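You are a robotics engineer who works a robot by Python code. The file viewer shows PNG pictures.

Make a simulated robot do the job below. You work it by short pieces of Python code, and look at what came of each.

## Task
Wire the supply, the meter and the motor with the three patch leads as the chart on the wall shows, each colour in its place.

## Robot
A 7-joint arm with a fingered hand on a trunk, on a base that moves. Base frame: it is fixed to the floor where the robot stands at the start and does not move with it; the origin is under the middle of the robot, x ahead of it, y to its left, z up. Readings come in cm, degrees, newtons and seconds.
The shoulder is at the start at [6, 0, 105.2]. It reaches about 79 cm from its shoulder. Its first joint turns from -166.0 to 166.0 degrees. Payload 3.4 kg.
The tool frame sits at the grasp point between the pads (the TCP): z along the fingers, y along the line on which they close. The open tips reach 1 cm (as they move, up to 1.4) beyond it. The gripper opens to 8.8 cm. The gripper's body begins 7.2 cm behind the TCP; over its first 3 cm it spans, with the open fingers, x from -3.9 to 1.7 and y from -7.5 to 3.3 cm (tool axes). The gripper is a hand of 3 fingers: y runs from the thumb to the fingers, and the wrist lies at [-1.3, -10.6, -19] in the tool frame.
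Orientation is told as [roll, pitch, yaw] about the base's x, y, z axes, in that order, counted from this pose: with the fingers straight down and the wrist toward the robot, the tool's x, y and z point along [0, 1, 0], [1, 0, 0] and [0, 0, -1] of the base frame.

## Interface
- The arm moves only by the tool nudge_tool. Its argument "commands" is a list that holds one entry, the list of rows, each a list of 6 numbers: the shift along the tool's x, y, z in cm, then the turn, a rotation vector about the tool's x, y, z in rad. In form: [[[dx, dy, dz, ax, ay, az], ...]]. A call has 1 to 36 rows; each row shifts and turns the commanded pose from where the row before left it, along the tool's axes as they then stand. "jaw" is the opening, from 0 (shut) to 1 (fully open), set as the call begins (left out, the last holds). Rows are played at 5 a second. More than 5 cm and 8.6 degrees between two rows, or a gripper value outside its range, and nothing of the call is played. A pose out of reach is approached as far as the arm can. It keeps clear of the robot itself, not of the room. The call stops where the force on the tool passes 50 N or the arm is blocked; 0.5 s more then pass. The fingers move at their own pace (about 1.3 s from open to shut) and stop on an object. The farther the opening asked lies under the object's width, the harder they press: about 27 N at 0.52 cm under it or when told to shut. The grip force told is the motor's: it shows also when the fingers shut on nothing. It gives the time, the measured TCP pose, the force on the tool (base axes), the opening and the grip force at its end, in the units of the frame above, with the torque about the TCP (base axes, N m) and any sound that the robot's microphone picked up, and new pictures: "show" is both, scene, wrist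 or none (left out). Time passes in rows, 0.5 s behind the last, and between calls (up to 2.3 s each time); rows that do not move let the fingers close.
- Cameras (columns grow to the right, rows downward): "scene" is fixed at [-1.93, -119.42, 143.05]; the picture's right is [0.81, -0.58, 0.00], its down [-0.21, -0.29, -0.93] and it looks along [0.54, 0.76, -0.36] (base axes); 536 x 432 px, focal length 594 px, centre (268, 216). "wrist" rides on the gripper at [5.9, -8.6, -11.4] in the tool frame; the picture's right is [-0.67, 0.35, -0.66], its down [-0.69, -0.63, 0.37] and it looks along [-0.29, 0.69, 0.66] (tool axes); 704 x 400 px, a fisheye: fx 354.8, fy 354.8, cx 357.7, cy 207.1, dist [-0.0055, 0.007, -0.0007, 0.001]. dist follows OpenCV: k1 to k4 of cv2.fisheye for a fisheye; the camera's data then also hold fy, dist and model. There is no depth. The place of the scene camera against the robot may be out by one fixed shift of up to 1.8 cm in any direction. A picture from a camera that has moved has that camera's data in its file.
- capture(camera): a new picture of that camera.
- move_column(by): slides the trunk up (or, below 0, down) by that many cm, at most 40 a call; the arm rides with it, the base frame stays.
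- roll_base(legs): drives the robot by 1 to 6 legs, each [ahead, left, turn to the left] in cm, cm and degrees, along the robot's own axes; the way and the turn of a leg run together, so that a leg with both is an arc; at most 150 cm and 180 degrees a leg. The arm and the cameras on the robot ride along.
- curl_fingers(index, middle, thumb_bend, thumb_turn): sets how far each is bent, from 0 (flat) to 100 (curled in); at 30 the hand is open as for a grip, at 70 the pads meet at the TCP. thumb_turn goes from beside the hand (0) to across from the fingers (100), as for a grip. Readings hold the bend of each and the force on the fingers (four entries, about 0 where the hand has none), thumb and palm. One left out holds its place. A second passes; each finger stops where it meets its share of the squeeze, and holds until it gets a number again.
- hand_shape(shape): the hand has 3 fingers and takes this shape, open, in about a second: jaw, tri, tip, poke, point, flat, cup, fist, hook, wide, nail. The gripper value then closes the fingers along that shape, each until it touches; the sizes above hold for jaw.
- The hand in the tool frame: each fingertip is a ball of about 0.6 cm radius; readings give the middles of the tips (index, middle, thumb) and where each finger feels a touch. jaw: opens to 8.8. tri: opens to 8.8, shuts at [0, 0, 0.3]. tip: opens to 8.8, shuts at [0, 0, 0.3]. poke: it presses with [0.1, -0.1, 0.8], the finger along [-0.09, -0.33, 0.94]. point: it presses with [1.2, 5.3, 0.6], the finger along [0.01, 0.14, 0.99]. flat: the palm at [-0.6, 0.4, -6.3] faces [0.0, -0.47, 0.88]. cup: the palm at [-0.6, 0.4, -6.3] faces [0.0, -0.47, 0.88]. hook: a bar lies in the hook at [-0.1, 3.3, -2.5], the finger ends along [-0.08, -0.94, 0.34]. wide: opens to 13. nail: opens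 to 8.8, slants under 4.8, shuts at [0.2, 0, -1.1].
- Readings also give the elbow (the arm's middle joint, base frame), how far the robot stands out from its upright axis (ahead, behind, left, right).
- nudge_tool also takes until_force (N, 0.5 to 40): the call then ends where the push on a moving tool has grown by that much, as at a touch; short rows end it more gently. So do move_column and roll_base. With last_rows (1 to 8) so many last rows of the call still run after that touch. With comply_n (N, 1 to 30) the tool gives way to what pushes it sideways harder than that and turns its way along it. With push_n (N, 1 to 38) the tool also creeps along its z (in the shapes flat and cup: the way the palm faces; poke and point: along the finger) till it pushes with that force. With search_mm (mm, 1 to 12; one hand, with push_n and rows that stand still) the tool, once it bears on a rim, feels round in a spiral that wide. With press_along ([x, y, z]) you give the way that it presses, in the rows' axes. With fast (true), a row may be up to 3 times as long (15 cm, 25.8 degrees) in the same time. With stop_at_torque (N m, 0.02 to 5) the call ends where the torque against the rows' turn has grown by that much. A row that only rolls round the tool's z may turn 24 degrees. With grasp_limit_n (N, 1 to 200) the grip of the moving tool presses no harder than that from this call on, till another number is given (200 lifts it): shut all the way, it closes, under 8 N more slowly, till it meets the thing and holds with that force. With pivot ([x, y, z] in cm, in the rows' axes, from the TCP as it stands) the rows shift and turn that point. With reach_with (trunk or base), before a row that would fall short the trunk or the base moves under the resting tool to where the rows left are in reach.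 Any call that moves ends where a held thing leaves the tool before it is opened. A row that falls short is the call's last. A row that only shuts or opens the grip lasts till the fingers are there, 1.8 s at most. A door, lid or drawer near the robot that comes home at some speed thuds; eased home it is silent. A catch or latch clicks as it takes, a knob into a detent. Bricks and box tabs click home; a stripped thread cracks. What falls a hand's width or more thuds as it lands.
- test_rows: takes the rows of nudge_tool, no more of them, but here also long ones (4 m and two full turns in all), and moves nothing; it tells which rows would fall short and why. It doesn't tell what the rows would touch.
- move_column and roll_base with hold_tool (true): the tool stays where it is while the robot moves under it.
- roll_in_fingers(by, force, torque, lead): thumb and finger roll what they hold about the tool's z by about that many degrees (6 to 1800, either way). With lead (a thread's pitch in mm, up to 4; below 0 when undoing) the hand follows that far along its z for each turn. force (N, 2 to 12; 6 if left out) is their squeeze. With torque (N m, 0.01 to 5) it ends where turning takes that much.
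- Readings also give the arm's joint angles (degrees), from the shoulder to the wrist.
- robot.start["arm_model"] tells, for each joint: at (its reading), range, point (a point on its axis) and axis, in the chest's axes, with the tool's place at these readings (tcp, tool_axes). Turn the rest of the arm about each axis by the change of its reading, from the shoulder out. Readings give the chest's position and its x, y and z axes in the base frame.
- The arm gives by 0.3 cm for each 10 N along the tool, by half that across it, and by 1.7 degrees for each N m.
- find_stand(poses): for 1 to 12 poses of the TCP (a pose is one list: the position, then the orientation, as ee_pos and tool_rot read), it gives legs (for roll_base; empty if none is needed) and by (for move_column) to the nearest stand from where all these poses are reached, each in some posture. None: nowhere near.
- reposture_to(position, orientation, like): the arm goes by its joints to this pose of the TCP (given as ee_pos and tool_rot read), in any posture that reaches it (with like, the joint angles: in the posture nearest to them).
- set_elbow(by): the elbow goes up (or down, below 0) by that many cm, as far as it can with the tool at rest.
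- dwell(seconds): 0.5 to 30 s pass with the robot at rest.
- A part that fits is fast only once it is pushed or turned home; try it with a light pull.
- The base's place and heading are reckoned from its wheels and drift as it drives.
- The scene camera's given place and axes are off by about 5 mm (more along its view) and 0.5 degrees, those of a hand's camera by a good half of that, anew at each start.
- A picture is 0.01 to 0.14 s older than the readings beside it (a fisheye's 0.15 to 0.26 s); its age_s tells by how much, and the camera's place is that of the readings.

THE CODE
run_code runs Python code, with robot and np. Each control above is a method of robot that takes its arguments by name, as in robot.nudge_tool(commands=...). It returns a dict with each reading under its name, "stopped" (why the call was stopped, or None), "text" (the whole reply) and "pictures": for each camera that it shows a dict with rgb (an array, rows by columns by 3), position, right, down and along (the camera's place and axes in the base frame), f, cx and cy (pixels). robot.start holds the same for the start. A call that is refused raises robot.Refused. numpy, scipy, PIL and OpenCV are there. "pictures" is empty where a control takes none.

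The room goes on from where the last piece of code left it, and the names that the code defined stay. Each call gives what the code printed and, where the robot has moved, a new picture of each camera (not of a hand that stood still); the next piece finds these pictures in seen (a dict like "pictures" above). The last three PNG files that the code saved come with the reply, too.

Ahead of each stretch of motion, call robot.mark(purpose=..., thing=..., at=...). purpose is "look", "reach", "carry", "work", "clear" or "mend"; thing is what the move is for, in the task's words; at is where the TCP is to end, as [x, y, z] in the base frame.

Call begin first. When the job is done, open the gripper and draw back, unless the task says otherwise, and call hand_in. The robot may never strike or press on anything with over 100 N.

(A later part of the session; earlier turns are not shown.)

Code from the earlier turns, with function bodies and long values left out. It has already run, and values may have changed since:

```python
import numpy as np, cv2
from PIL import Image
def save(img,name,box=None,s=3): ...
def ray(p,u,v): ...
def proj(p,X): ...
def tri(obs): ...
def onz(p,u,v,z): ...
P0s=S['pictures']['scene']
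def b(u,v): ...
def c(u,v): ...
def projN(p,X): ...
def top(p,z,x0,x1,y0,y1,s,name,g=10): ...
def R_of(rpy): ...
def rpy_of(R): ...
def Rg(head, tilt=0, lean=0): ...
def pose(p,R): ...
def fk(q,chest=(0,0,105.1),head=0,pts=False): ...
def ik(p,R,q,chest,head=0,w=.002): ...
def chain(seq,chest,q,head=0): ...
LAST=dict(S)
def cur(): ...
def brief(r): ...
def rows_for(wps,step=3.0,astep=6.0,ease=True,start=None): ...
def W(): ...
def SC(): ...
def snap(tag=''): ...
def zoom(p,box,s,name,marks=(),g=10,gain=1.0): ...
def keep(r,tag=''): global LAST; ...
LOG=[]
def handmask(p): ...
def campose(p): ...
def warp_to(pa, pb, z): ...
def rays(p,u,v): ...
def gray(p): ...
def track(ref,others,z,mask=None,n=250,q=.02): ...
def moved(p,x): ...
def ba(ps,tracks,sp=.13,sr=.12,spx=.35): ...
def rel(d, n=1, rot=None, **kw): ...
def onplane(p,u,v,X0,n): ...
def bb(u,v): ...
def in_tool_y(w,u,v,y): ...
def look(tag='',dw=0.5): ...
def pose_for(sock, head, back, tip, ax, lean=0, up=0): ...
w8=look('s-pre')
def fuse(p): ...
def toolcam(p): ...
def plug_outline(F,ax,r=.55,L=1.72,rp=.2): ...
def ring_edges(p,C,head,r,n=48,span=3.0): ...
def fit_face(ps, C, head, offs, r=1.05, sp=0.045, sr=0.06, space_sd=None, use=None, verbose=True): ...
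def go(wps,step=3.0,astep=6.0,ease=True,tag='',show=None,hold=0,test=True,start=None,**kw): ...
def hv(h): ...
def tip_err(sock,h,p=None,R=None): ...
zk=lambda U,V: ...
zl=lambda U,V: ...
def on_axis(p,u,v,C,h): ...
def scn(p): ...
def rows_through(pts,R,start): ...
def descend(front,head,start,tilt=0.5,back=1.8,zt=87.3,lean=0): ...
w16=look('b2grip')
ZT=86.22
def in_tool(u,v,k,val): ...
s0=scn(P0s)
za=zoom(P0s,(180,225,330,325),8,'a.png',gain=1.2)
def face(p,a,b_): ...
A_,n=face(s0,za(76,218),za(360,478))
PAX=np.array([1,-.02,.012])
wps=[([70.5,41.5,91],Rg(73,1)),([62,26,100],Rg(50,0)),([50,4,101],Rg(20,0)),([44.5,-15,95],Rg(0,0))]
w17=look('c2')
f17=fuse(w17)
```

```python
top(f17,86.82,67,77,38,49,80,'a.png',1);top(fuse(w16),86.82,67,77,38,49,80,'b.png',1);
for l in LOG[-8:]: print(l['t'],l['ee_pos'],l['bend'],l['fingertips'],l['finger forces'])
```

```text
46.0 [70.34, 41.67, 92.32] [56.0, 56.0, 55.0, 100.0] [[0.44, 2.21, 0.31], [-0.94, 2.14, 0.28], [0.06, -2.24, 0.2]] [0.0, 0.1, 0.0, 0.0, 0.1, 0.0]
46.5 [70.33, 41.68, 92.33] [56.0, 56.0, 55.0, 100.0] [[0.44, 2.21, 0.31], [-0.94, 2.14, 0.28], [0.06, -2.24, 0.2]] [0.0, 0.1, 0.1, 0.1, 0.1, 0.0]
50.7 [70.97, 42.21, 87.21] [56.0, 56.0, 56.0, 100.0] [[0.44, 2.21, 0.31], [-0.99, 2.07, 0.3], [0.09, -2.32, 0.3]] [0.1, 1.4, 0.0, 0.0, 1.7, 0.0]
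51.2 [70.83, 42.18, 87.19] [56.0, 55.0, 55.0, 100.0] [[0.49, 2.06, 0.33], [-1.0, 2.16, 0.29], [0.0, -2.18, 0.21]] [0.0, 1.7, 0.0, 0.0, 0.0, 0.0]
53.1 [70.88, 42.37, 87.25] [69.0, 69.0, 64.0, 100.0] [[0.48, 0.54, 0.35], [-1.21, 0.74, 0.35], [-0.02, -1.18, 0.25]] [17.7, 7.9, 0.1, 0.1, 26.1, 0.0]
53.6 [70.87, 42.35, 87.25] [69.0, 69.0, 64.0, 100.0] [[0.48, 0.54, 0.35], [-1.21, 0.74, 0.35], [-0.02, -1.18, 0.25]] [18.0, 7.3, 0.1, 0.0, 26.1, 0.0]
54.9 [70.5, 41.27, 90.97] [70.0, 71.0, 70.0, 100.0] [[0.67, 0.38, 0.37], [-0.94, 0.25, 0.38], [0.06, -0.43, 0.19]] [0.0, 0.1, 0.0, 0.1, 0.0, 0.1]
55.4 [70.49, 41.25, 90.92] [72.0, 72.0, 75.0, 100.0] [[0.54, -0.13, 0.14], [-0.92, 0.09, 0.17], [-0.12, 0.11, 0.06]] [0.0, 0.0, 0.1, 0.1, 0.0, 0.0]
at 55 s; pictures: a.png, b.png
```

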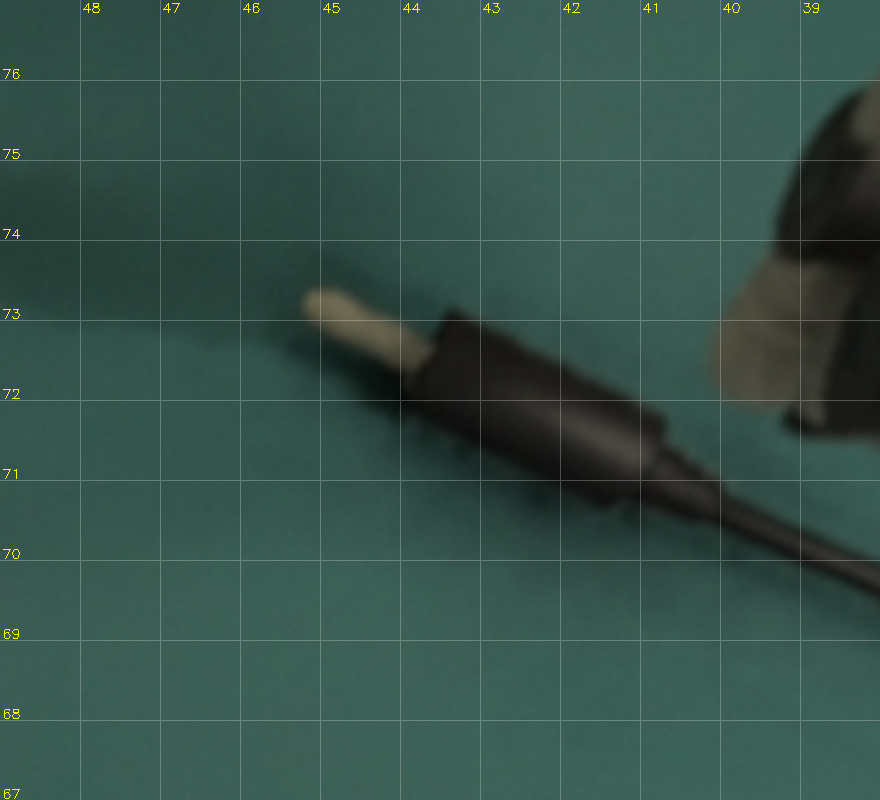

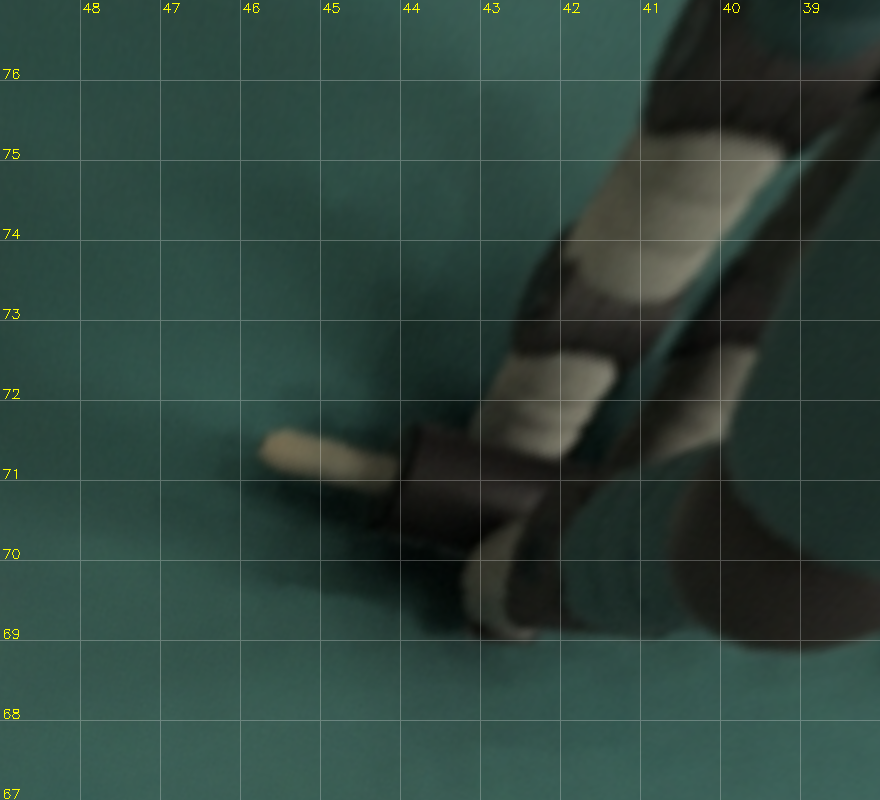

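```python
tc=toolcam(w8)
def circ(e1,e2,x0):
    o,d1=ray(tc,*e1);o,d2=ray(tc,*e2);d=(d1+d2)/np.linalg.norm(d1+d2);t=(x0-o[0])/d[0];return (o+d*t).round(2),round(t*np.linalg.norm(d1-d2)/2,2)
zoom(tc,(300,130,560,350),5,'a.png',gain=1.6)
for x0 in (0,.3):
  for e1,e2 in [((366,287),(385,334)),((378,275),(410,327)),((392,248),(445,317)),((420,222),(475,305)),((470,203),(498,292))]: print(x0,circ(e1,e2,x0))
```

```text
0 (array([ 0.  , -2.72, -3.37]), np.float64(0.83))
0 (array([ 0.  , -2.51, -4.1 ]), np.float64(0.97))
0 (array([ 0.  , -2.  , -4.94]), np.float64(1.35))
0 (array([ 0.  , -1.57, -5.95]), np.float64(1.49))
0 (array([-0.  , -1.44, -7.23]), np.float64(1.31))
0.3 (array([ 0.3 , -3.02, -3.79]), np.float64(0.79))
0.3 (array([ 0.3 , -2.81, -4.48]), np.float64(0.92))
0.3 (array([ 0.3 , -2.33, -5.28]), np.float64(1.28))
0.3 (array([ 0.3 , -1.93, -6.24]), np.float64(1.42))
0.3 (array([ 0.3 , -1.81, -7.45]), np.float64(1.25))
at 55 s; pictures: a.png
```

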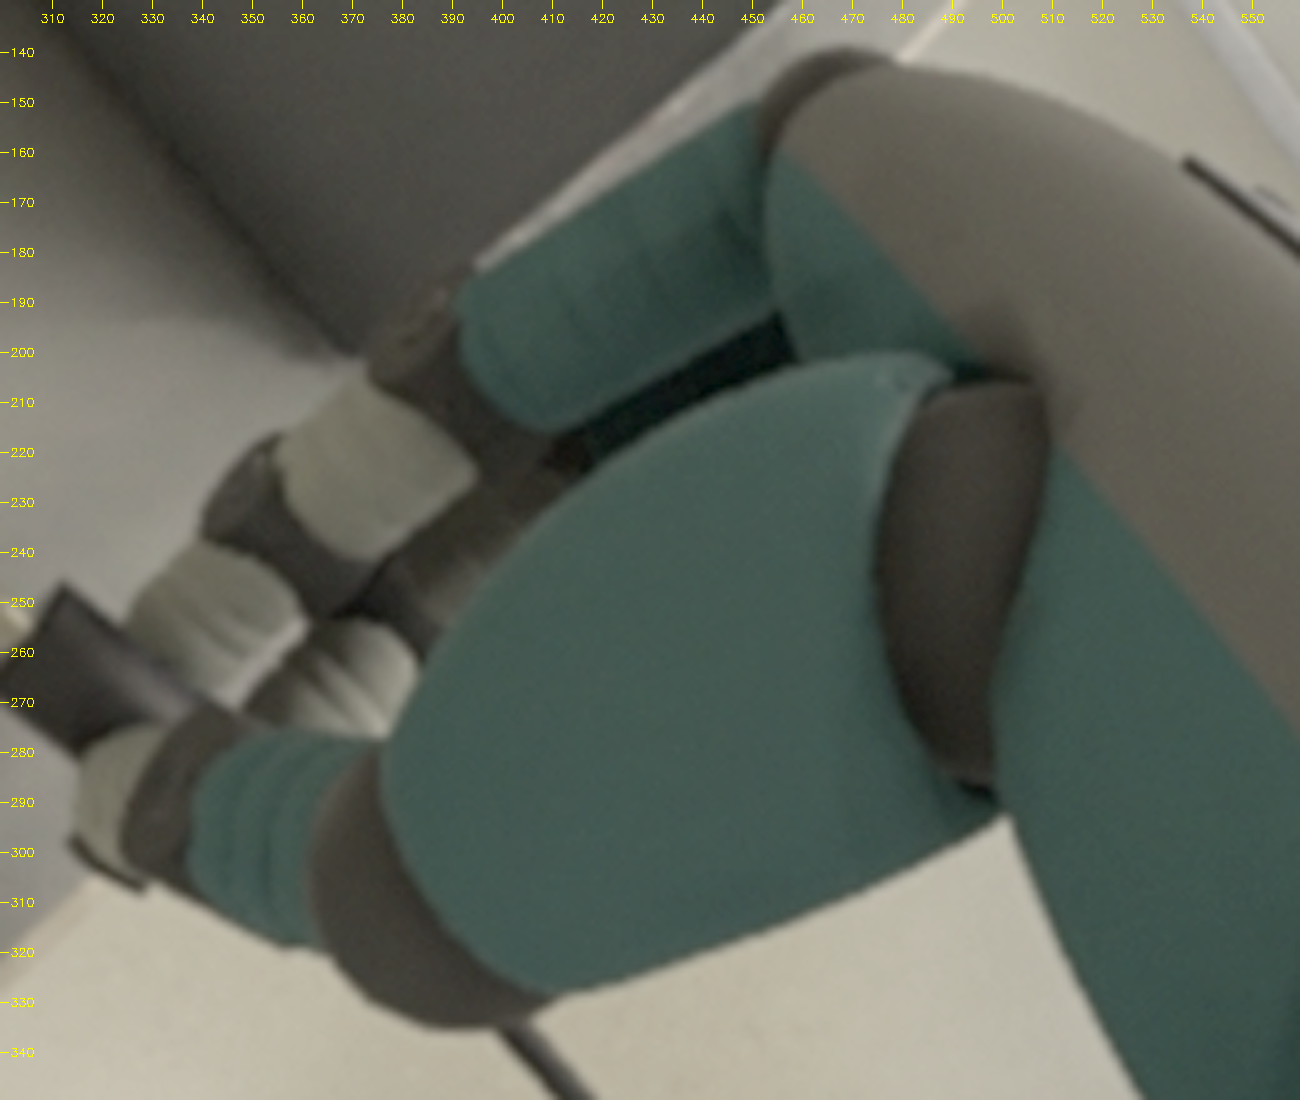

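```python
robot.mark(purpose='mend',thing='black lead, second plug',at=[71.85,42.2,87.25])
def descend(front,head,start,tilt=2.5,back=1.62,zt=87.25,lean=0,**kw):
    R=Rg(head,tilt,lean);g=np.array(front,float)-hv(head)*back+R[:,1]*.15;p=start[0];pts=[]
    n=max(4,int(np.ceil((p[2]-zt-1.4)/.9)))
    for i in range(1,n+1):
        t=min(1,1.25*i/n);pts.append((np.r_[p[:2]+(g[:2]-p[:2])*t,p[2]+(zt+1.4-p[2])*i/n],t))
    for dz in (.95,.6,.35,.15,0,-.15,-.3,-.45,-.6,-.75,-.9): pts.append((np.r_[g[:2],zt+dz],1))
    rows=rows_through(pts,R,start);t=robot.test_rows(commands=[rows]);assert 'every row is in reach' in t['text'],t['text']
    r=keep(robot.nudge_tool(commands=[rows],until_force=4.0,**kw));brief(r);return r
descend([72.58,43.66,0],63.3,(f17['tp'],f17['tR']),jaw=0.33)
w18=look('b2touch');f18=fuse(w18);brief(LAST)
zoom(toolcam(w18),(262,205,382,325),8,'a.png',gain=1.5,marks=plug_outline(np.array([1.62,-.15,.55]),np.array([1,0,.044]),r=.6));
```

```text
{'stopped': "stopped in row 13: the force on the tool changed by as much as was asked; the commanded pose now lies on the row's line, as far along as the tool got", 't': 59.0, 'ee_pos': [71.98, 42.04, 87.3], 'tool_rot': [2.6, 0.0, -26.6], 'force': [0.0, 0.0, 2.7], 'wrist_torque': [-0.06, -0.05, -0.01], 'finger_gap': 2.91, 'grasp_force': 0.0, 'finger forces': [0.0, 2.7, 0.0, 0.0, 0.0, 0.0], 'fingertips': [[0.5, 1.96, 0.31], [-0.88, 1.96, 0.29], [-0.01, -2.04, 0.22]], 'joint angles': [-41.4, 63.2, -8.5, 47.6, -30.4, 54.6, 80.9]}
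  > touch: [-, [-1.28, 1.89, 0.98], -]
  > joints allow a turn about the tool's z of: [10.0, -110.0]
  > stopped in row 13: the force on the tool changed by as much as was asked; the commanded pose now lies on the row's line, as far along as the tool got
{'stopped': None, 't': 59.5, 'ee_pos': [71.96, 42.05, 87.3], 'tool_rot': [2.6, 0.1, -26.4], 'force': [1.3, 0.0, 3.5], 'wrist_torque': [-0.03, -0.04, 0.04], 'finger_gap': 2.91, 'grasp_force': 0.2, 'finger forces': [0.0, 2.8, 0.1, 0.0, 0.0, 0.0], 'fingertips': [[0.5, 1.96, 0.31], [-0.88, 1.96, 0.29], [-0.01, -2.04, 0.22]], 'joint angles': [-41.5, 63.2, -8.6, 47.7, -30.5, 54.6, 81.0]}
  > mean force: [0.8, 0.02, 2.64]
  > touch: [-, [-1.29, 1.94, 1.03], -]
at 60 s; pictures: scene, wrist, a.png
```

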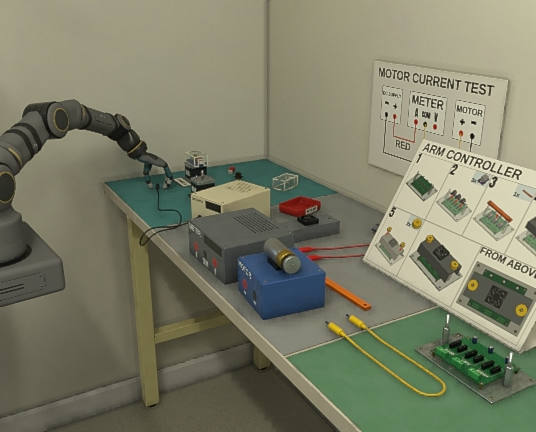

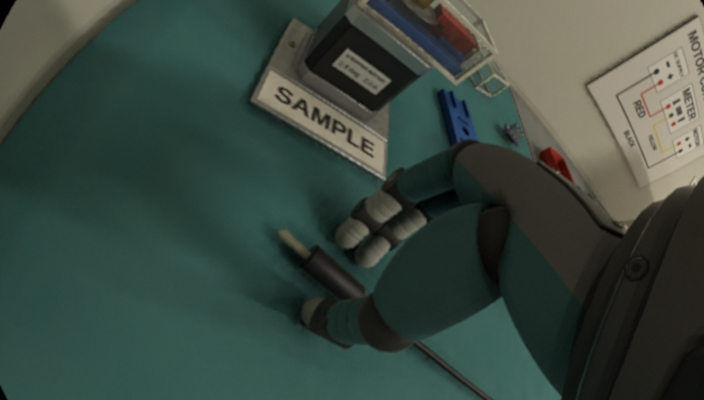

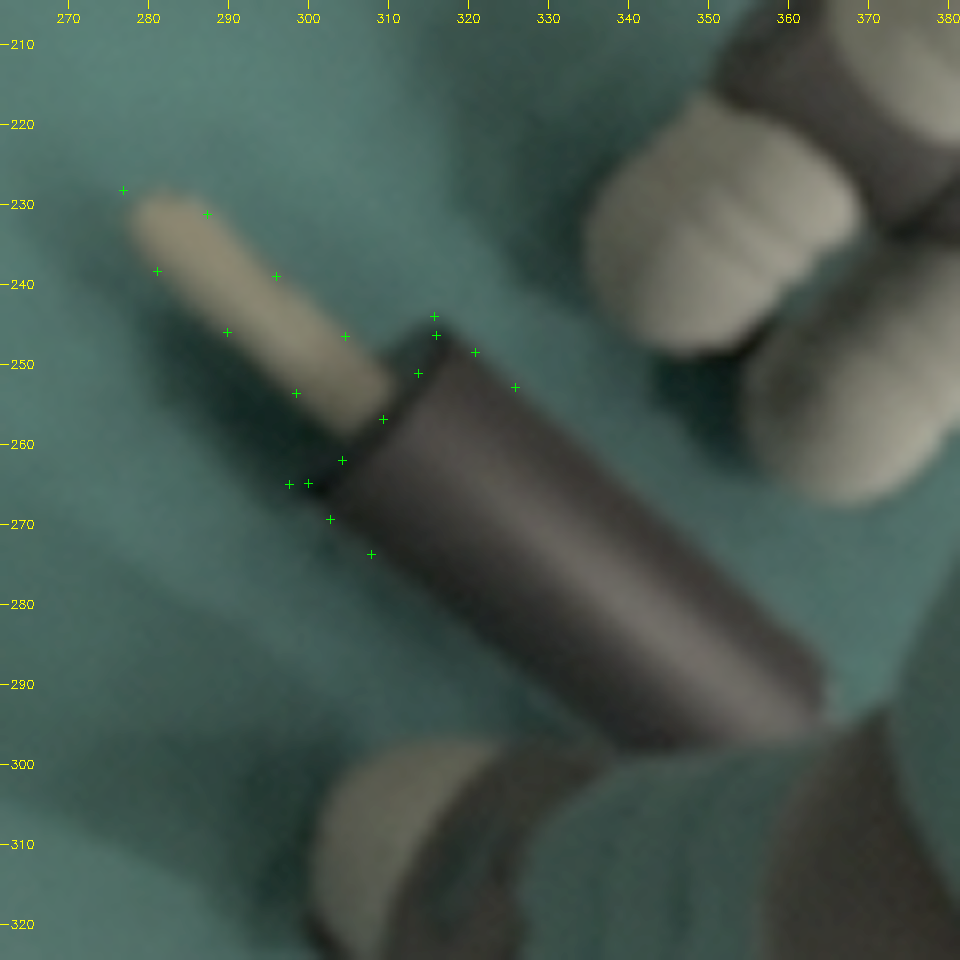

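```python
r=keep(robot.nudge_tool(commands=[[[0.]*6]*2],jaw=0.0,grasp_limit_n=12));brief(r)
w19=look('b2grip');brief(LAST)
robot.mark(purpose='carry',thing='black lead, second plug to motor −',at=[52.5,-36.2,89.8])
rel([-.2,-.4,3.0],5)
w20=look('b2lift');brief(LAST)
ims=[]
for w in (w19,w20):
    zoom(toolcam(w),(262,205,352,295),10,'a.png',gain=1.5,marks=plug_outline(np.array([1.62,-.15,.55]),np.array([1,0,.044]),r=.6,L=1.62));ims.append(np.array(Image.open('a.png')))
Image.fromarray(np.hstack(ims)).save('a.png')
```

```text
{'stopped': None, 't': 61.5, 'ee_pos': [71.94, 42.05, 87.29], 'tool_rot': [2.8, 0.2, -26.3], 'force': [0.0, -0.4, 2.7], 'wrist_torque': [0.02, -0.01, -0.01], 'finger_gap': 0.84, 'grasp_force': 12.3, 'finger forces': [7.2, 4.6, 0.1, 0.0, 10.9, 0.0], 'fingertips': [[0.48, 0.92, 0.36], [-1.02, 1.0, 0.25], [-0.02, -1.01, 0.25]], 'joint angles': [-41.4, 63.2, -8.5, 47.7, -30.4, 54.5, 81.0]}
  > mean force: [0.82, -0.46, 2.76]
  > touch: [[0.51, 0.58, 0.28], [-0.96, 0.47, 0.39], [0.08, -0.74, 0.24]]
  > joints allow a turn about the tool's z of: [10.0, -110.0]
{'stopped': None, 't': 62.0, 'ee_pos': [71.95, 42.05, 87.29], 'tool_rot': [2.8, 0.2, -26.5], 'force': [0.2, -0.5, 0.9], 'wrist_torque': [-0.01, 0.0, -0.01], 'finger_gap': 0.82, 'grasp_force': 11.7, 'finger forces': [7.4, 4.4, 0.1, 0.0, 11.0, 0.1], 'fingertips': [[0.48, 0.92, 0.36], [-1.02, 1.0, 0.25], [-0.02, -1.01, 0.25]], 'joint angles': [-41.4, 63.2, -8.5, 47.7, -30.4, 54.5, 81.0]}
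  > mean force: [0.39, -0.09, 2.04]
  > touch: [[0.48, 0.56, 0.36], [-1.04, 0.59, 0.21], [-0.01, -0.71, 0.3]]
{'stopped': None, 't': 63.4, 'ee_pos': [71.91, 41.64, 90.15], 'tool_rot': [2.6, 0.4, -26.5], 'force': [-0.3, 0.1, -0.3], 'wrist_torque': [0.0, 0.02, -0.01], 'finger_gap': 0.78, 'grasp_force': 11.9, 'finger forces': [5.8, 4.7, 0.0, 0.0, 10.8, 0.1], 'fingertips': [[0.51, 0.85, 0.34], [-1.02, 1.0, 0.25], [-0.02, -1.01, 0.25]], 'joint angles': [-41.2, 59.0, -8.3, 49.7, -29.9, 56.2, 79.1]}
  > touch: [[0.53, 0.55, 0.41], [-1.03, 0.49, 0.31], [-0.08, -0.58, 0.23]]
  > joints allow a turn about the tool's z of: [10.0, -110.0]
{'stopped': None, 't': 63.9, 'ee_pos': [71.92, 41.65, 90.17], 'tool_rot': [2.7, 0.2, -26.5], 'force': [-0.1, 0.4, -0.1], 'wrist_torque': [-0.04, -0.02, -0.01], 'finger_gap': 0.78, 'grasp_force': 12.1, 'finger forces': [5.9, 4.7, 0.1, 0.0, 10.9, 0.1], 'fingertips': [[0.51, 0.85, 0.34], [-1.02, 1.0, 0.25], [-0.02, -1.01, 0.25]], 'joint angles': [-41.2, 59.0, -8.3, 49.6, -29.9, 56.2, 79.1]}
  > mean force: [0.23, -0.12, -0.04]
  > touch: [[0.45, 0.63, 0.38], [-1.01, 0.47, 0.27], [-0.13, -0.49, 0.32]]
at 64 s; pictures: scene, wrist, a.png
```

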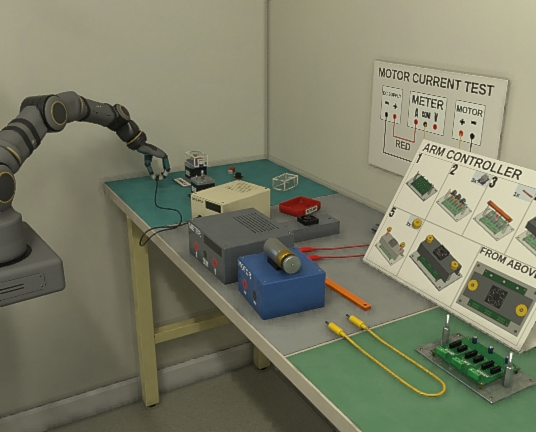

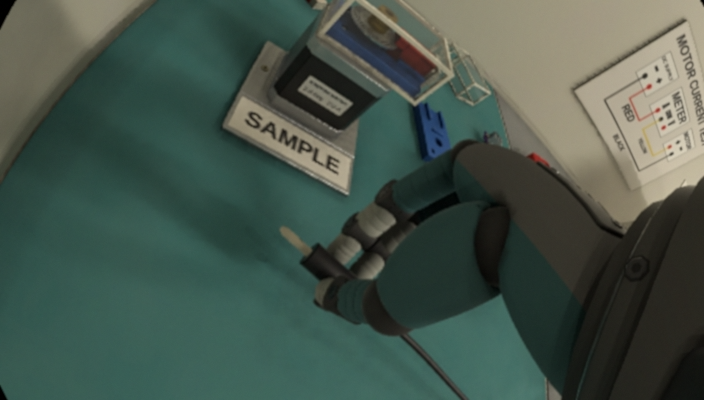

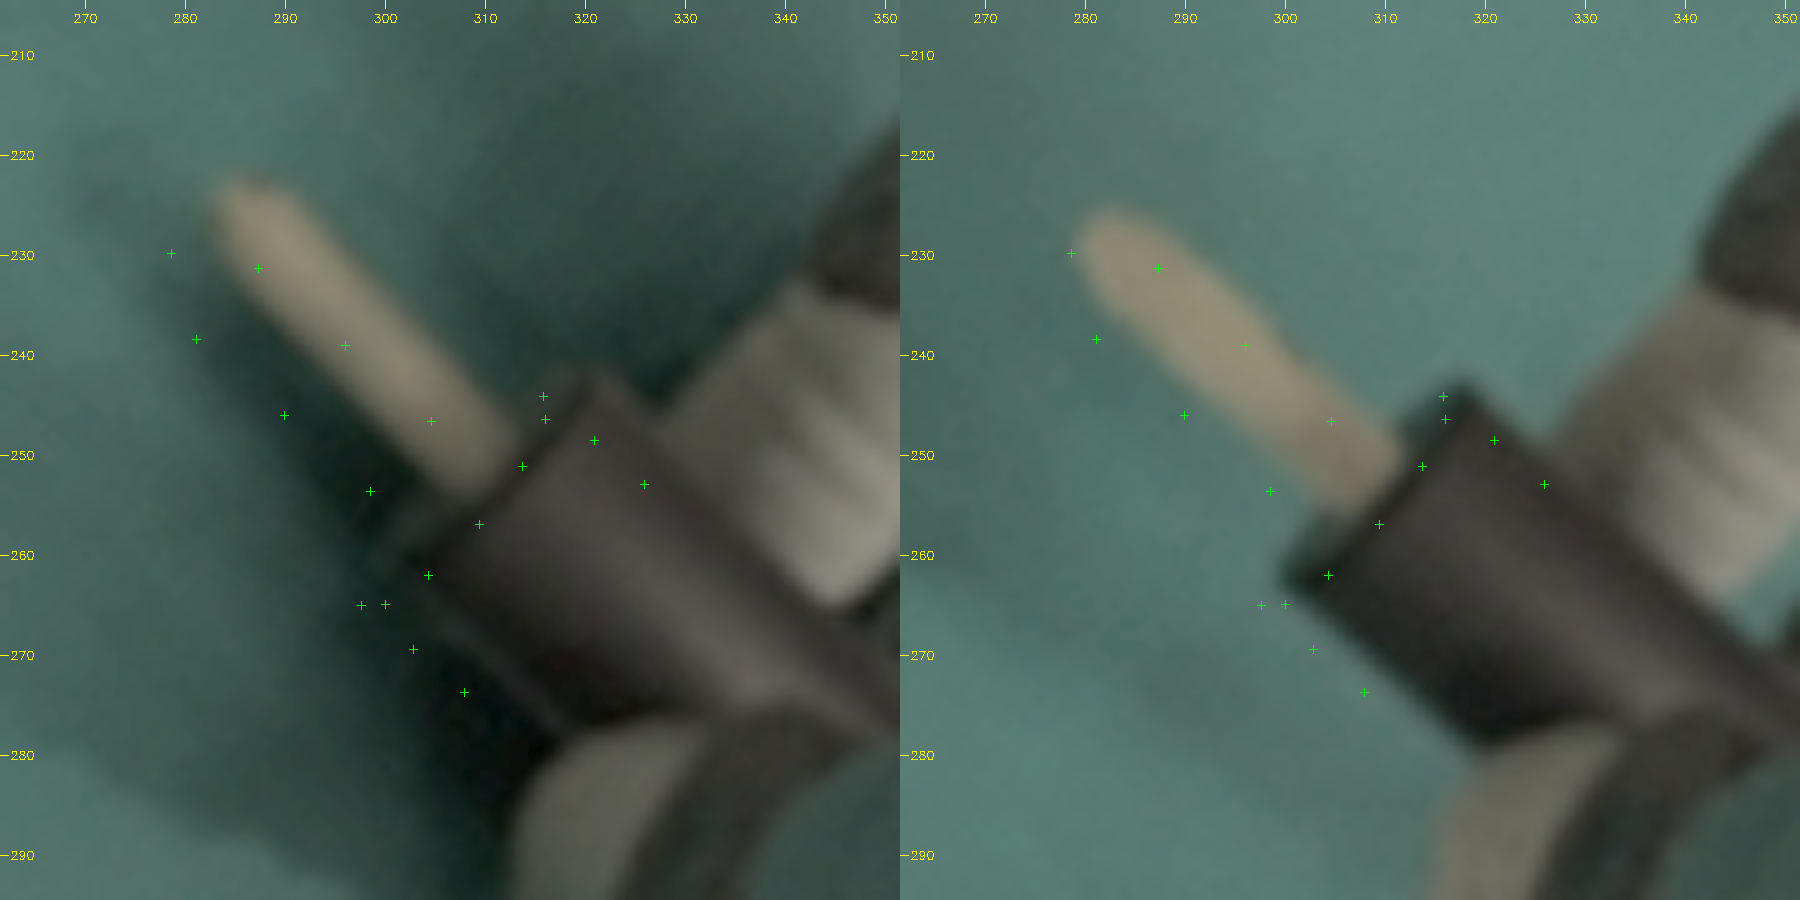

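```python
wps=[([63,26,99],Rg(46,2.5)),([51,4,101],Rg(18,2.5)),([45,-17,95],Rg(-2,2.5))]
go(wps,step=2.6)
w21=look('c2');f21=fuse(w21);brief(LAST)
zoom(toolcam(w21),(262,205,352,295),10,'a.png',gain=1.5,marks=plug_outline(np.array([1.62,-.15,.55]),np.array([1,0,.044]),r=.6,L=1.62));
save(seen['scene']['rgb'] if False else keep(robot.capture(camera='scene'))['pictures']['scene']['rgb'],'b.png',(60,150,340,400),4)
```

```text
{'stopped': None, 't': 70.3, 'ee_pos': [44.67, -17.03, 95.11], 'tool_rot': [2.6, 0.0, -91.9], 'force': [-0.4, 0.3, 0.0], 'wrist_torque': [0.01, -0.05, -0.01], 'finger_gap': 0.79, 'grasp_force': 12.0, 'finger forces': [6.7, 3.8, 0.0, 0.0, 10.6, 0.0], 'fingertips': [[0.43, 0.88, 0.35], [-0.86, 0.97, 0.27], [-0.02, -1.01, 0.25]], 'joint angles': [-17.4, 2.5, -53.0, 128.0, -48.8, 37.1, 94.2]}
  > touch: [[0.39, 0.62, 0.44], [-0.85, 0.6, 0.25], [-0.05, -0.6, 0.3]]
  > joints allow a turn about the tool's z of: [160.0, -250.0]
{'stopped': None, 't': 71.2, 'ee_pos': [44.72, -17.03, 95.11], 'tool_rot': [2.6, -0.1, -91.9], 'force': [-0.1, -0.4, -0.4], 'wrist_torque': [-0.04, -0.02, 0.01], 'finger_gap': 0.79, 'grasp_force': 12.2, 'finger forces': [6.6, 3.8, 0.0, 0.0, 10.6, 0.1], 'fingertips': [[0.43, 0.88, 0.35], [-0.86, 0.97, 0.27], [-0.02, -1.01, 0.25]], 'joint angles': [-17.4, 2.6, -53.0, 127.9, -48.8, 37.1, 94.2]}
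  > mean force: [0.32, 0.01, -0.55]
  > touch: [[0.42, 0.62, 0.42], [-0.94, 0.58, 0.3], [-0.1, -0.57, 0.3]]
at 73 s; pictures: scene, wrist, a.png, b.png
```

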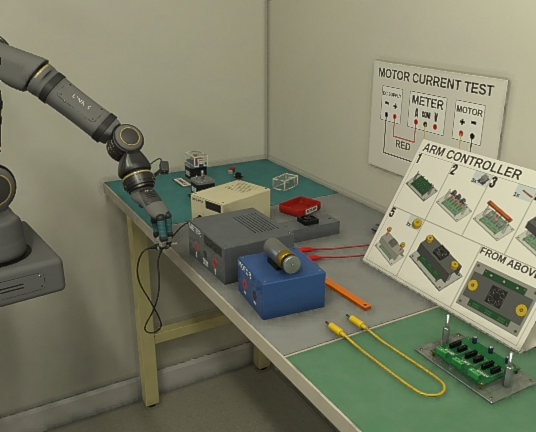

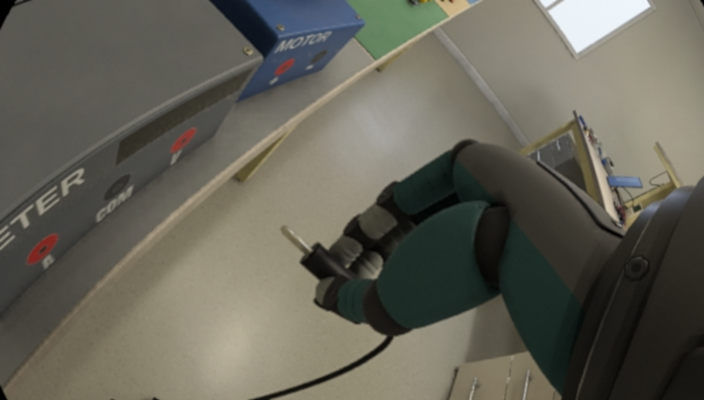

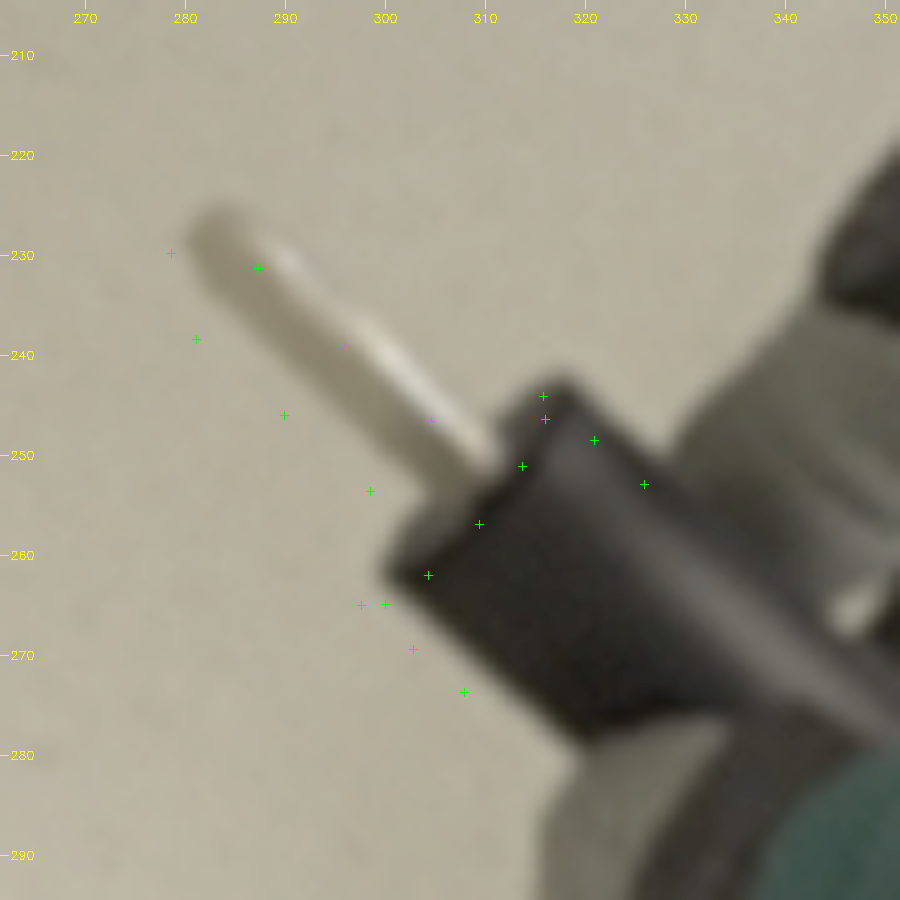

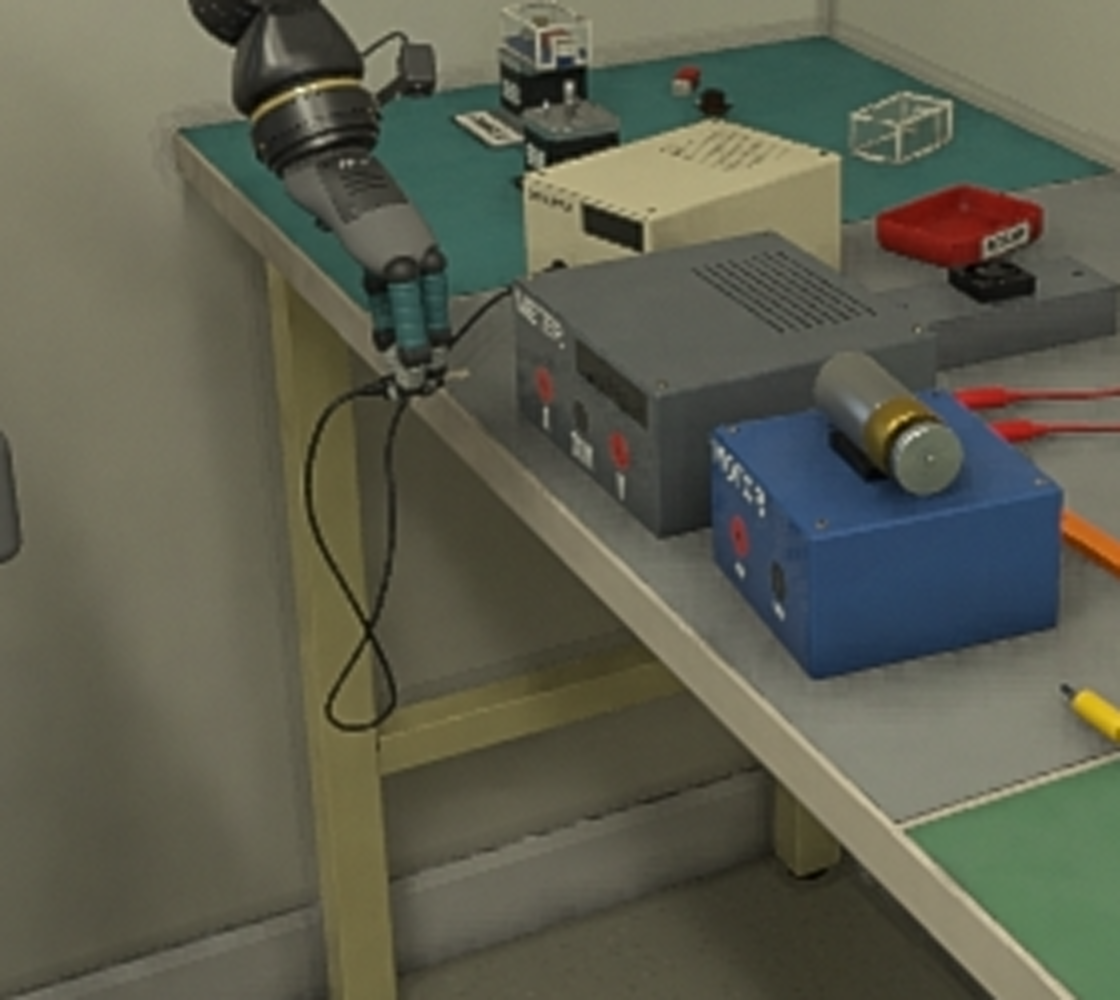

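```python
def guess(p,uvs,z=89.72):
    return [onz(p,*uv,z) for uv in uvs]
print(guess(f21,[(42.5,248.5),(117.5,187),(183,140.5),(284.5,68),(319,57)]))
gA=guess(f21,[(42.5,248.5),(117.5,187),(183,140.5)]);hM=np.degrees(np.arctan2(*(gA[0]-gA[2])[[1,0]]))-90;print(hM)
xM,_=fit_face([f21],gA[0],hM,[0,-1,-2],r=.95,space_sd=.005)
gm=guess(f21,[(284.5,68),(319,57)])
xm,_=fit_face([f21],gm[0],-12,[0,-1],r=.95,space_sd=.005)
def ring_marks(C,h,offs,n=10,r=.95): return [np.array(C)+hv(h+90)*o*5+r*(hv(h+90)*np.cos(a)+np.array([0,0,np.sin(a)])) for o in offs for a in np.linspace(0,6.283,n,endpoint=False)]
zoom(f21,(10,20,350,290),4,'a.png',gain=1.3,g=20,marks=ring_marks(xM[:3],xM[3],[0,-1,-2])+ring_marks(xm[:3],xm[3],[0,-1],6));
```

```text
[array([ 55.96, -10.67,  89.72]), array([ 55.37, -15.64,  89.72]), array([ 54.81, -20.53,  89.72]), array([ 54.36, -32.33,  89.72]), array([ 53.3 , -37.27,  89.72])]
-6.6525140719553235
C [ 55.999 -10.685  89.609] head -6.52 r 0.963 space 5.000 sd [0.048 0.048 0.057 0.085 0.006 0.005] rms px 0.47
C [ 54.534 -32.814  89.453] head -12.81 r 0.994 space 5.000 sd [0.061 0.221 0.158 0.193 0.013 0.005] rms px 0.30
at 73 s; pictures: a.png
```

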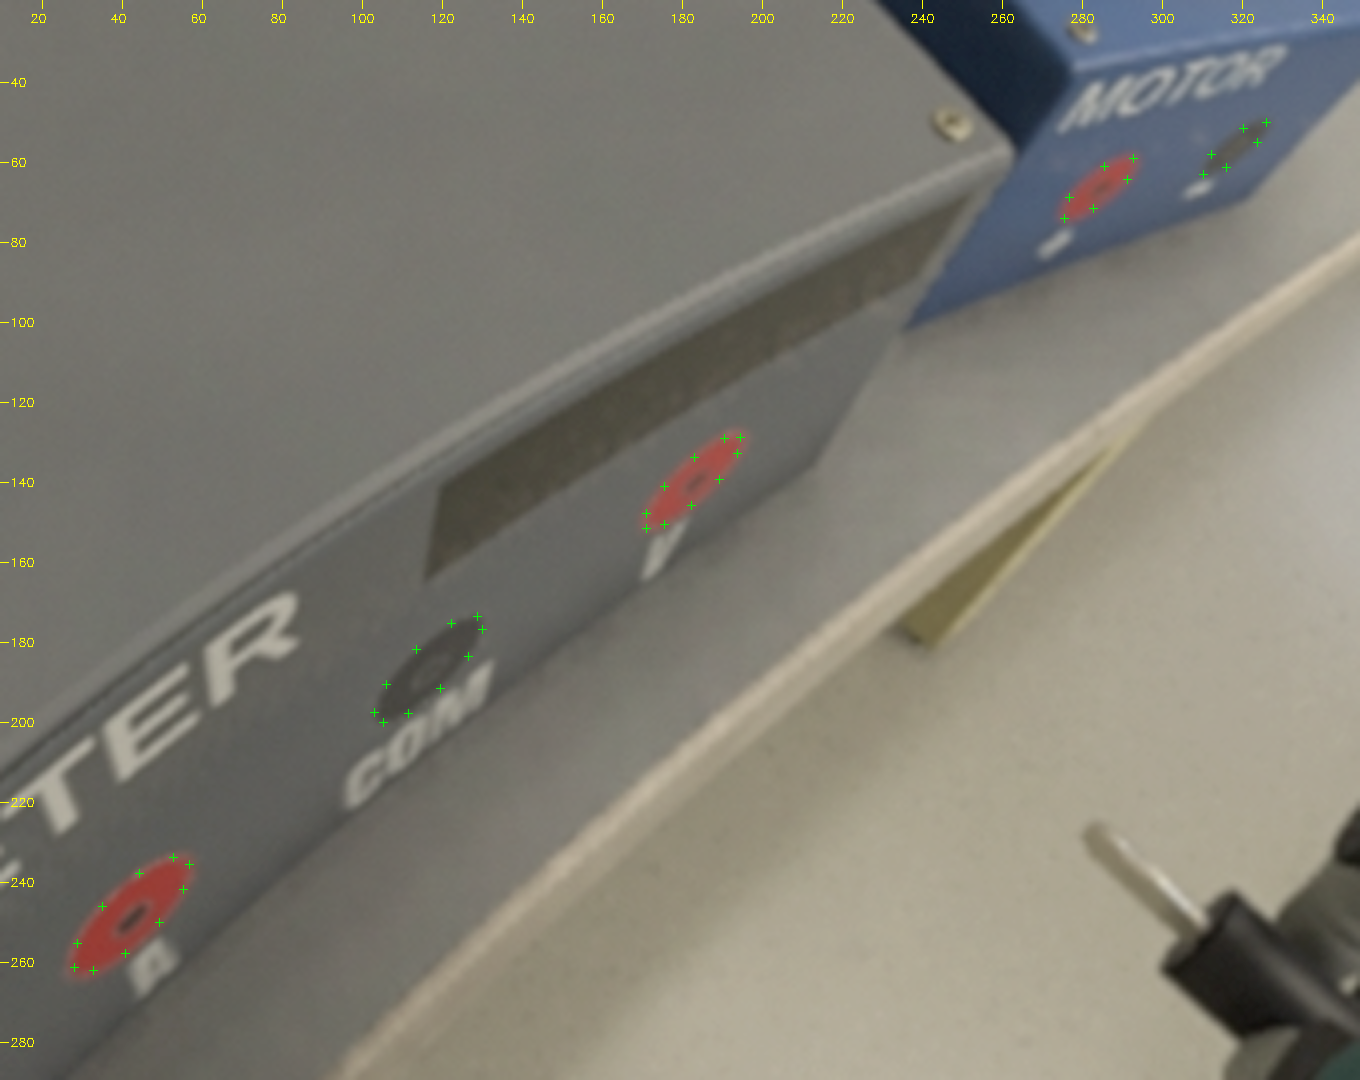

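```python
for y in (0,-.1,-.2): print(in_tool(281,226.3,1,y),in_tool(309.4,252.4,1,y))
TIP=np.array([3.25,-.07,.5]);PAX=np.array([1,0,.0])
p_,R_=pose_for([53.4,-37.4,89.6],-12.5,7,TIP,np.array([1,0,.02]))
go([(p_,R_)],step=2.6)
w22=look('m-pre');f22=fuse(w22);brief(LAST)
xm,qs=fit_face([f22],[54.45,-32.5,89.6],-12.5,[0,-1],r=.95,space_sd=.005)
zoom(f22,(20,60,380,330),4,'a.png',gain=1.3,g=20,marks=ring_marks(xm[:3],xm[3],[0,-1]));
```

```text
[3.267 0.    0.527] [1.585 0.    0.508]
[ 3.298 -0.1    0.386] [ 1.635 -0.1    0.367]
[ 3.328 -0.2    0.244] [ 1.685 -0.2    0.225]
{'stopped': None, 't': 76.6, 'ee_pos': [43.26, -35.18, 89.97], 'tool_rot': [1.1, -0.2, -102.9], 'force': [0.2, -0.1, -0.7], 'wrist_torque': [-0.01, 0.0, -0.02], 'finger_gap': 0.79, 'grasp_force': 11.9, 'finger forces': [6.7, 3.8, 0.0, 0.0, 10.6, 0.0], 'fingertips': [[0.43, 0.88, 0.35], [-0.86, 0.97, 0.27], [-0.02, -1.01, 0.25]], 'joint angles': [26.3, 38.6, -35.8, 94.3, -14.0, 28.4, 63.3]}
  > touch: [[0.39, 0.62, 0.41], [-0.86, 0.61, 0.31], [0.01, -0.58, 0.27]]
  > joints allow a turn about the tool's z of: [80.0, -140.0]
{'stopped': None, 't': 77.1, 'ee_pos': [43.26, -35.18, 89.97], 'tool_rot': [1.1, -0.2, -102.9], 'force': [-0.5, -0.2, -0.9], 'wrist_torque': [0.0, -0.02, -0.02], 'finger_gap': 0.79, 'grasp_force': 11.8, 'finger forces': [6.7, 3.8, 0.0, 0.1, 10.7, 0.0], 'fingertips': [[0.43, 0.88, 0.35], [-0.86, 0.97, 0.27], [-0.02, -1.01, 0.25]], 'joint angles': [26.3, 38.6, -35.8, 94.3, -14.0, 28.4, 63.3]}
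  > mean force: [0.03, -0.09, 0.02]
  > touch: [[0.45, 0.62, 0.36], [-0.92, 0.58, 0.29], [-0.19, -0.54, 0.31]]
C [ 54.501 -32.482  89.774] head -12.75 r 0.980 space 5.000 sd [0.047 0.05  0.059 0.105 0.006 0.005] rms px 0.42
at 77 s; pictures: scene, wrist, a.png
```

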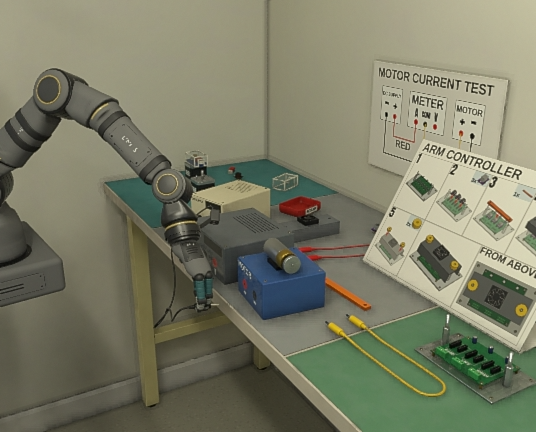

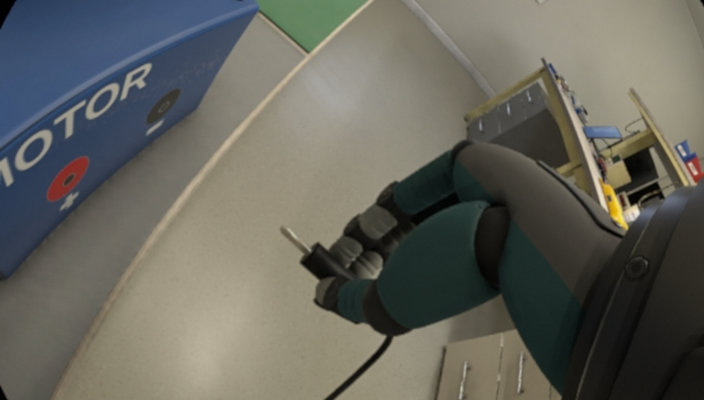

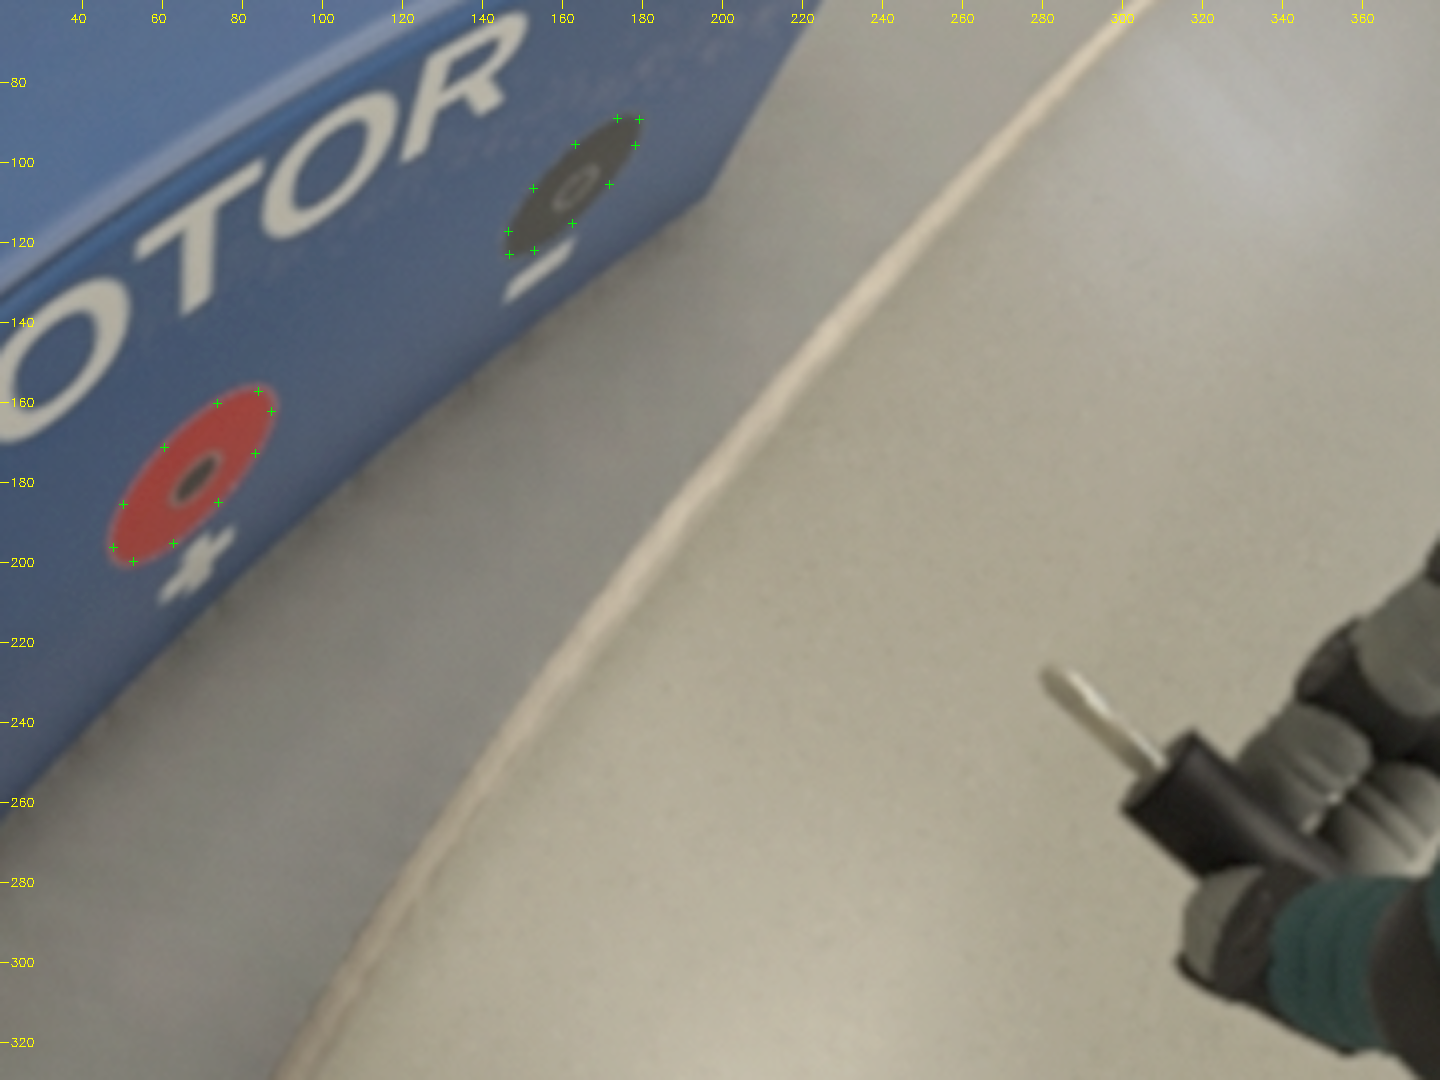

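```python
xm,qs=fit_face([f21,f22],[54.5,-32.48,89.7],-12.7,[0,-1],r=.95)
xm2,qs2=fit_face([f21,f22],[54.5,-32.48,89.7],-12.7,[0,-1],r=.95,space_sd=.02)
for x_,q_ in((xm,qs),(xm2,qs2)):
    C=x_[:3]-hv(x_[3]+90)*x_[5];print(C,q_[-1]['tp'],q_[-1]['tR'].T@(C-q_[-1]['tp']))
print(np.mean([l['touch'] for l in LOG[-6:] if 'touch' in l],0))
```

```text
C [ 54.478 -32.46   89.771] head -12.75 r 0.979 space 4.971 sd [0.04  0.068 0.093 0.094 0.008 0.037] rms px 0.36
C [ 54.49  -32.488  89.731] head -12.73 r 0.983 space 4.994 sd [0.037 0.053 0.067 0.091 0.006 0.018] rms px 0.36
[ 53.381 -37.308  89.771] [ 43.265 -35.099  89.885] [10.35  -0.095  0.314]
[ 53.389 -37.359  89.731] [ 43.261 -35.108  89.895] [10.371 -0.057  0.366]
[[ 0.438  0.61   0.403]
 [-0.935  0.555  0.288]
 [-0.09  -0.56   0.288]]
at 77 s; pictures: none, as the robot has not moved
```

```python
MOTM=np.array([53.385,-37.34,89.75]);HM=-12.73
TIP=np.array([3.27,-.02,.50]);PAX=np.array([1,0,.03])
def feed(sock,h,start,lean=0,guard=5,depth=1.05):
    p1,R1=pose_for(sock,h,0.6,TIP,PAX,lean);p0,R0_=start;pts=[]
    L=(p1-p0)@hv(h);lat=(p1-p0)-hv(h)*L;n=max(3,int(np.ceil(L/.5)))
    for i in range(1,n+1):
        t=min(1,1.6*i/n);pts.append((p0+hv(h)*L*i/n+lat*t,t))
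    for d in np.linspace(0,0.6+depth,10)[1:]: pts.append((p1+hv(h)*d,1))
    rows=rows_through(pts,R1,start);t=robot.test_rows(commands=[rows]);assert 'every row is in reach' in t['text'],t['text']
    r=keep(robot.nudge_tool(commands=[rows],until_force=guard));brief(r);print('rows',len(rows),'tip',tip_err(sock,h));return r
feed(MOTM,HM,(qs2[-1]['tp'],qs2[-1]['tR']))
w23=look('m-in');f23=fuse(w23);print('tip',tip_err(MOTM,HM,f23['tp'],f23['tR']));brief(LAST)
zoom(f23,(240,180,400,330),6,'a.png',gain=1.4,marks=[MOTM-hv(HM)*k for k in (0,1,2,3)]);
```

```text
{'stopped': "stopped in row 20: the force on the tool changed by as much as was asked; the commanded pose now lies on the row's line, as far along as the tool got", 't': 81.7, 'ee_pos': [50.27, -36.5, 90.24], 'tool_rot': [1.6, 0.1, -103.0], 'force': [-2.1, 0.1, -0.8], 'wrist_torque': [-0.01, -0.03, -0.03], 'finger_gap': 0.81, 'grasp_force': 11.9, 'finger forces': [6.8, 3.4, 0.0, 0.0, 9.5, 0.1], 'fingertips': [[0.43, 0.88, 0.35], [-0.86, 0.97, 0.27], [-0.1, -1.03, 0.18]], 'joint angles': [28.1, 48.6, -31.9, 75.1, -10.0, 38.8, 64.5]}
  > touch: [[0.39, 0.64, 0.4], [-0.88, 0.52, 0.43], [-0.02, -0.56, 0.22]]
  > joints allow a turn about the tool's z of: [40.0, -120.0]
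  > stopped in row 20: the force on the tool changed by as much as was asked; the commanded pose now lies on the row's line, as far along as the tool got
rows 22 tip [0.059 0.138 0.082]
tip [0.028 0.043 0.103]
{'stopped': None, 't': 82.5, 'ee_pos': [50.23, -36.49, 90.24], 'tool_rot': [1.6, 0.1, -103.0], 'force': [-3.2, 0.7, -0.7], 'wrist_torque': [0.0, -0.02, -0.01], 'finger_gap': 0.73, 'grasp_force': 12.2, 'finger forces': [6.0, 3.8, 0.1, 0.0, 8.7, 0.0], 'fingertips': [[0.47, 0.87, 0.31], [-0.91, 0.87, 0.44], [-0.06, -0.98, 0.26]], 'joint angles': [28.1, 48.6, -31.9, 75.2, -10.0, 38.8, 64.4]}
  > mean force: [-2.38, 0.45, 0.21]
  > touch: [[0.48, 0.57, 0.35], [-0.83, 0.46, 0.39], [0.01, -0.61, 0.36]]
at 83 s; pictures: scene, wrist, a.png
```

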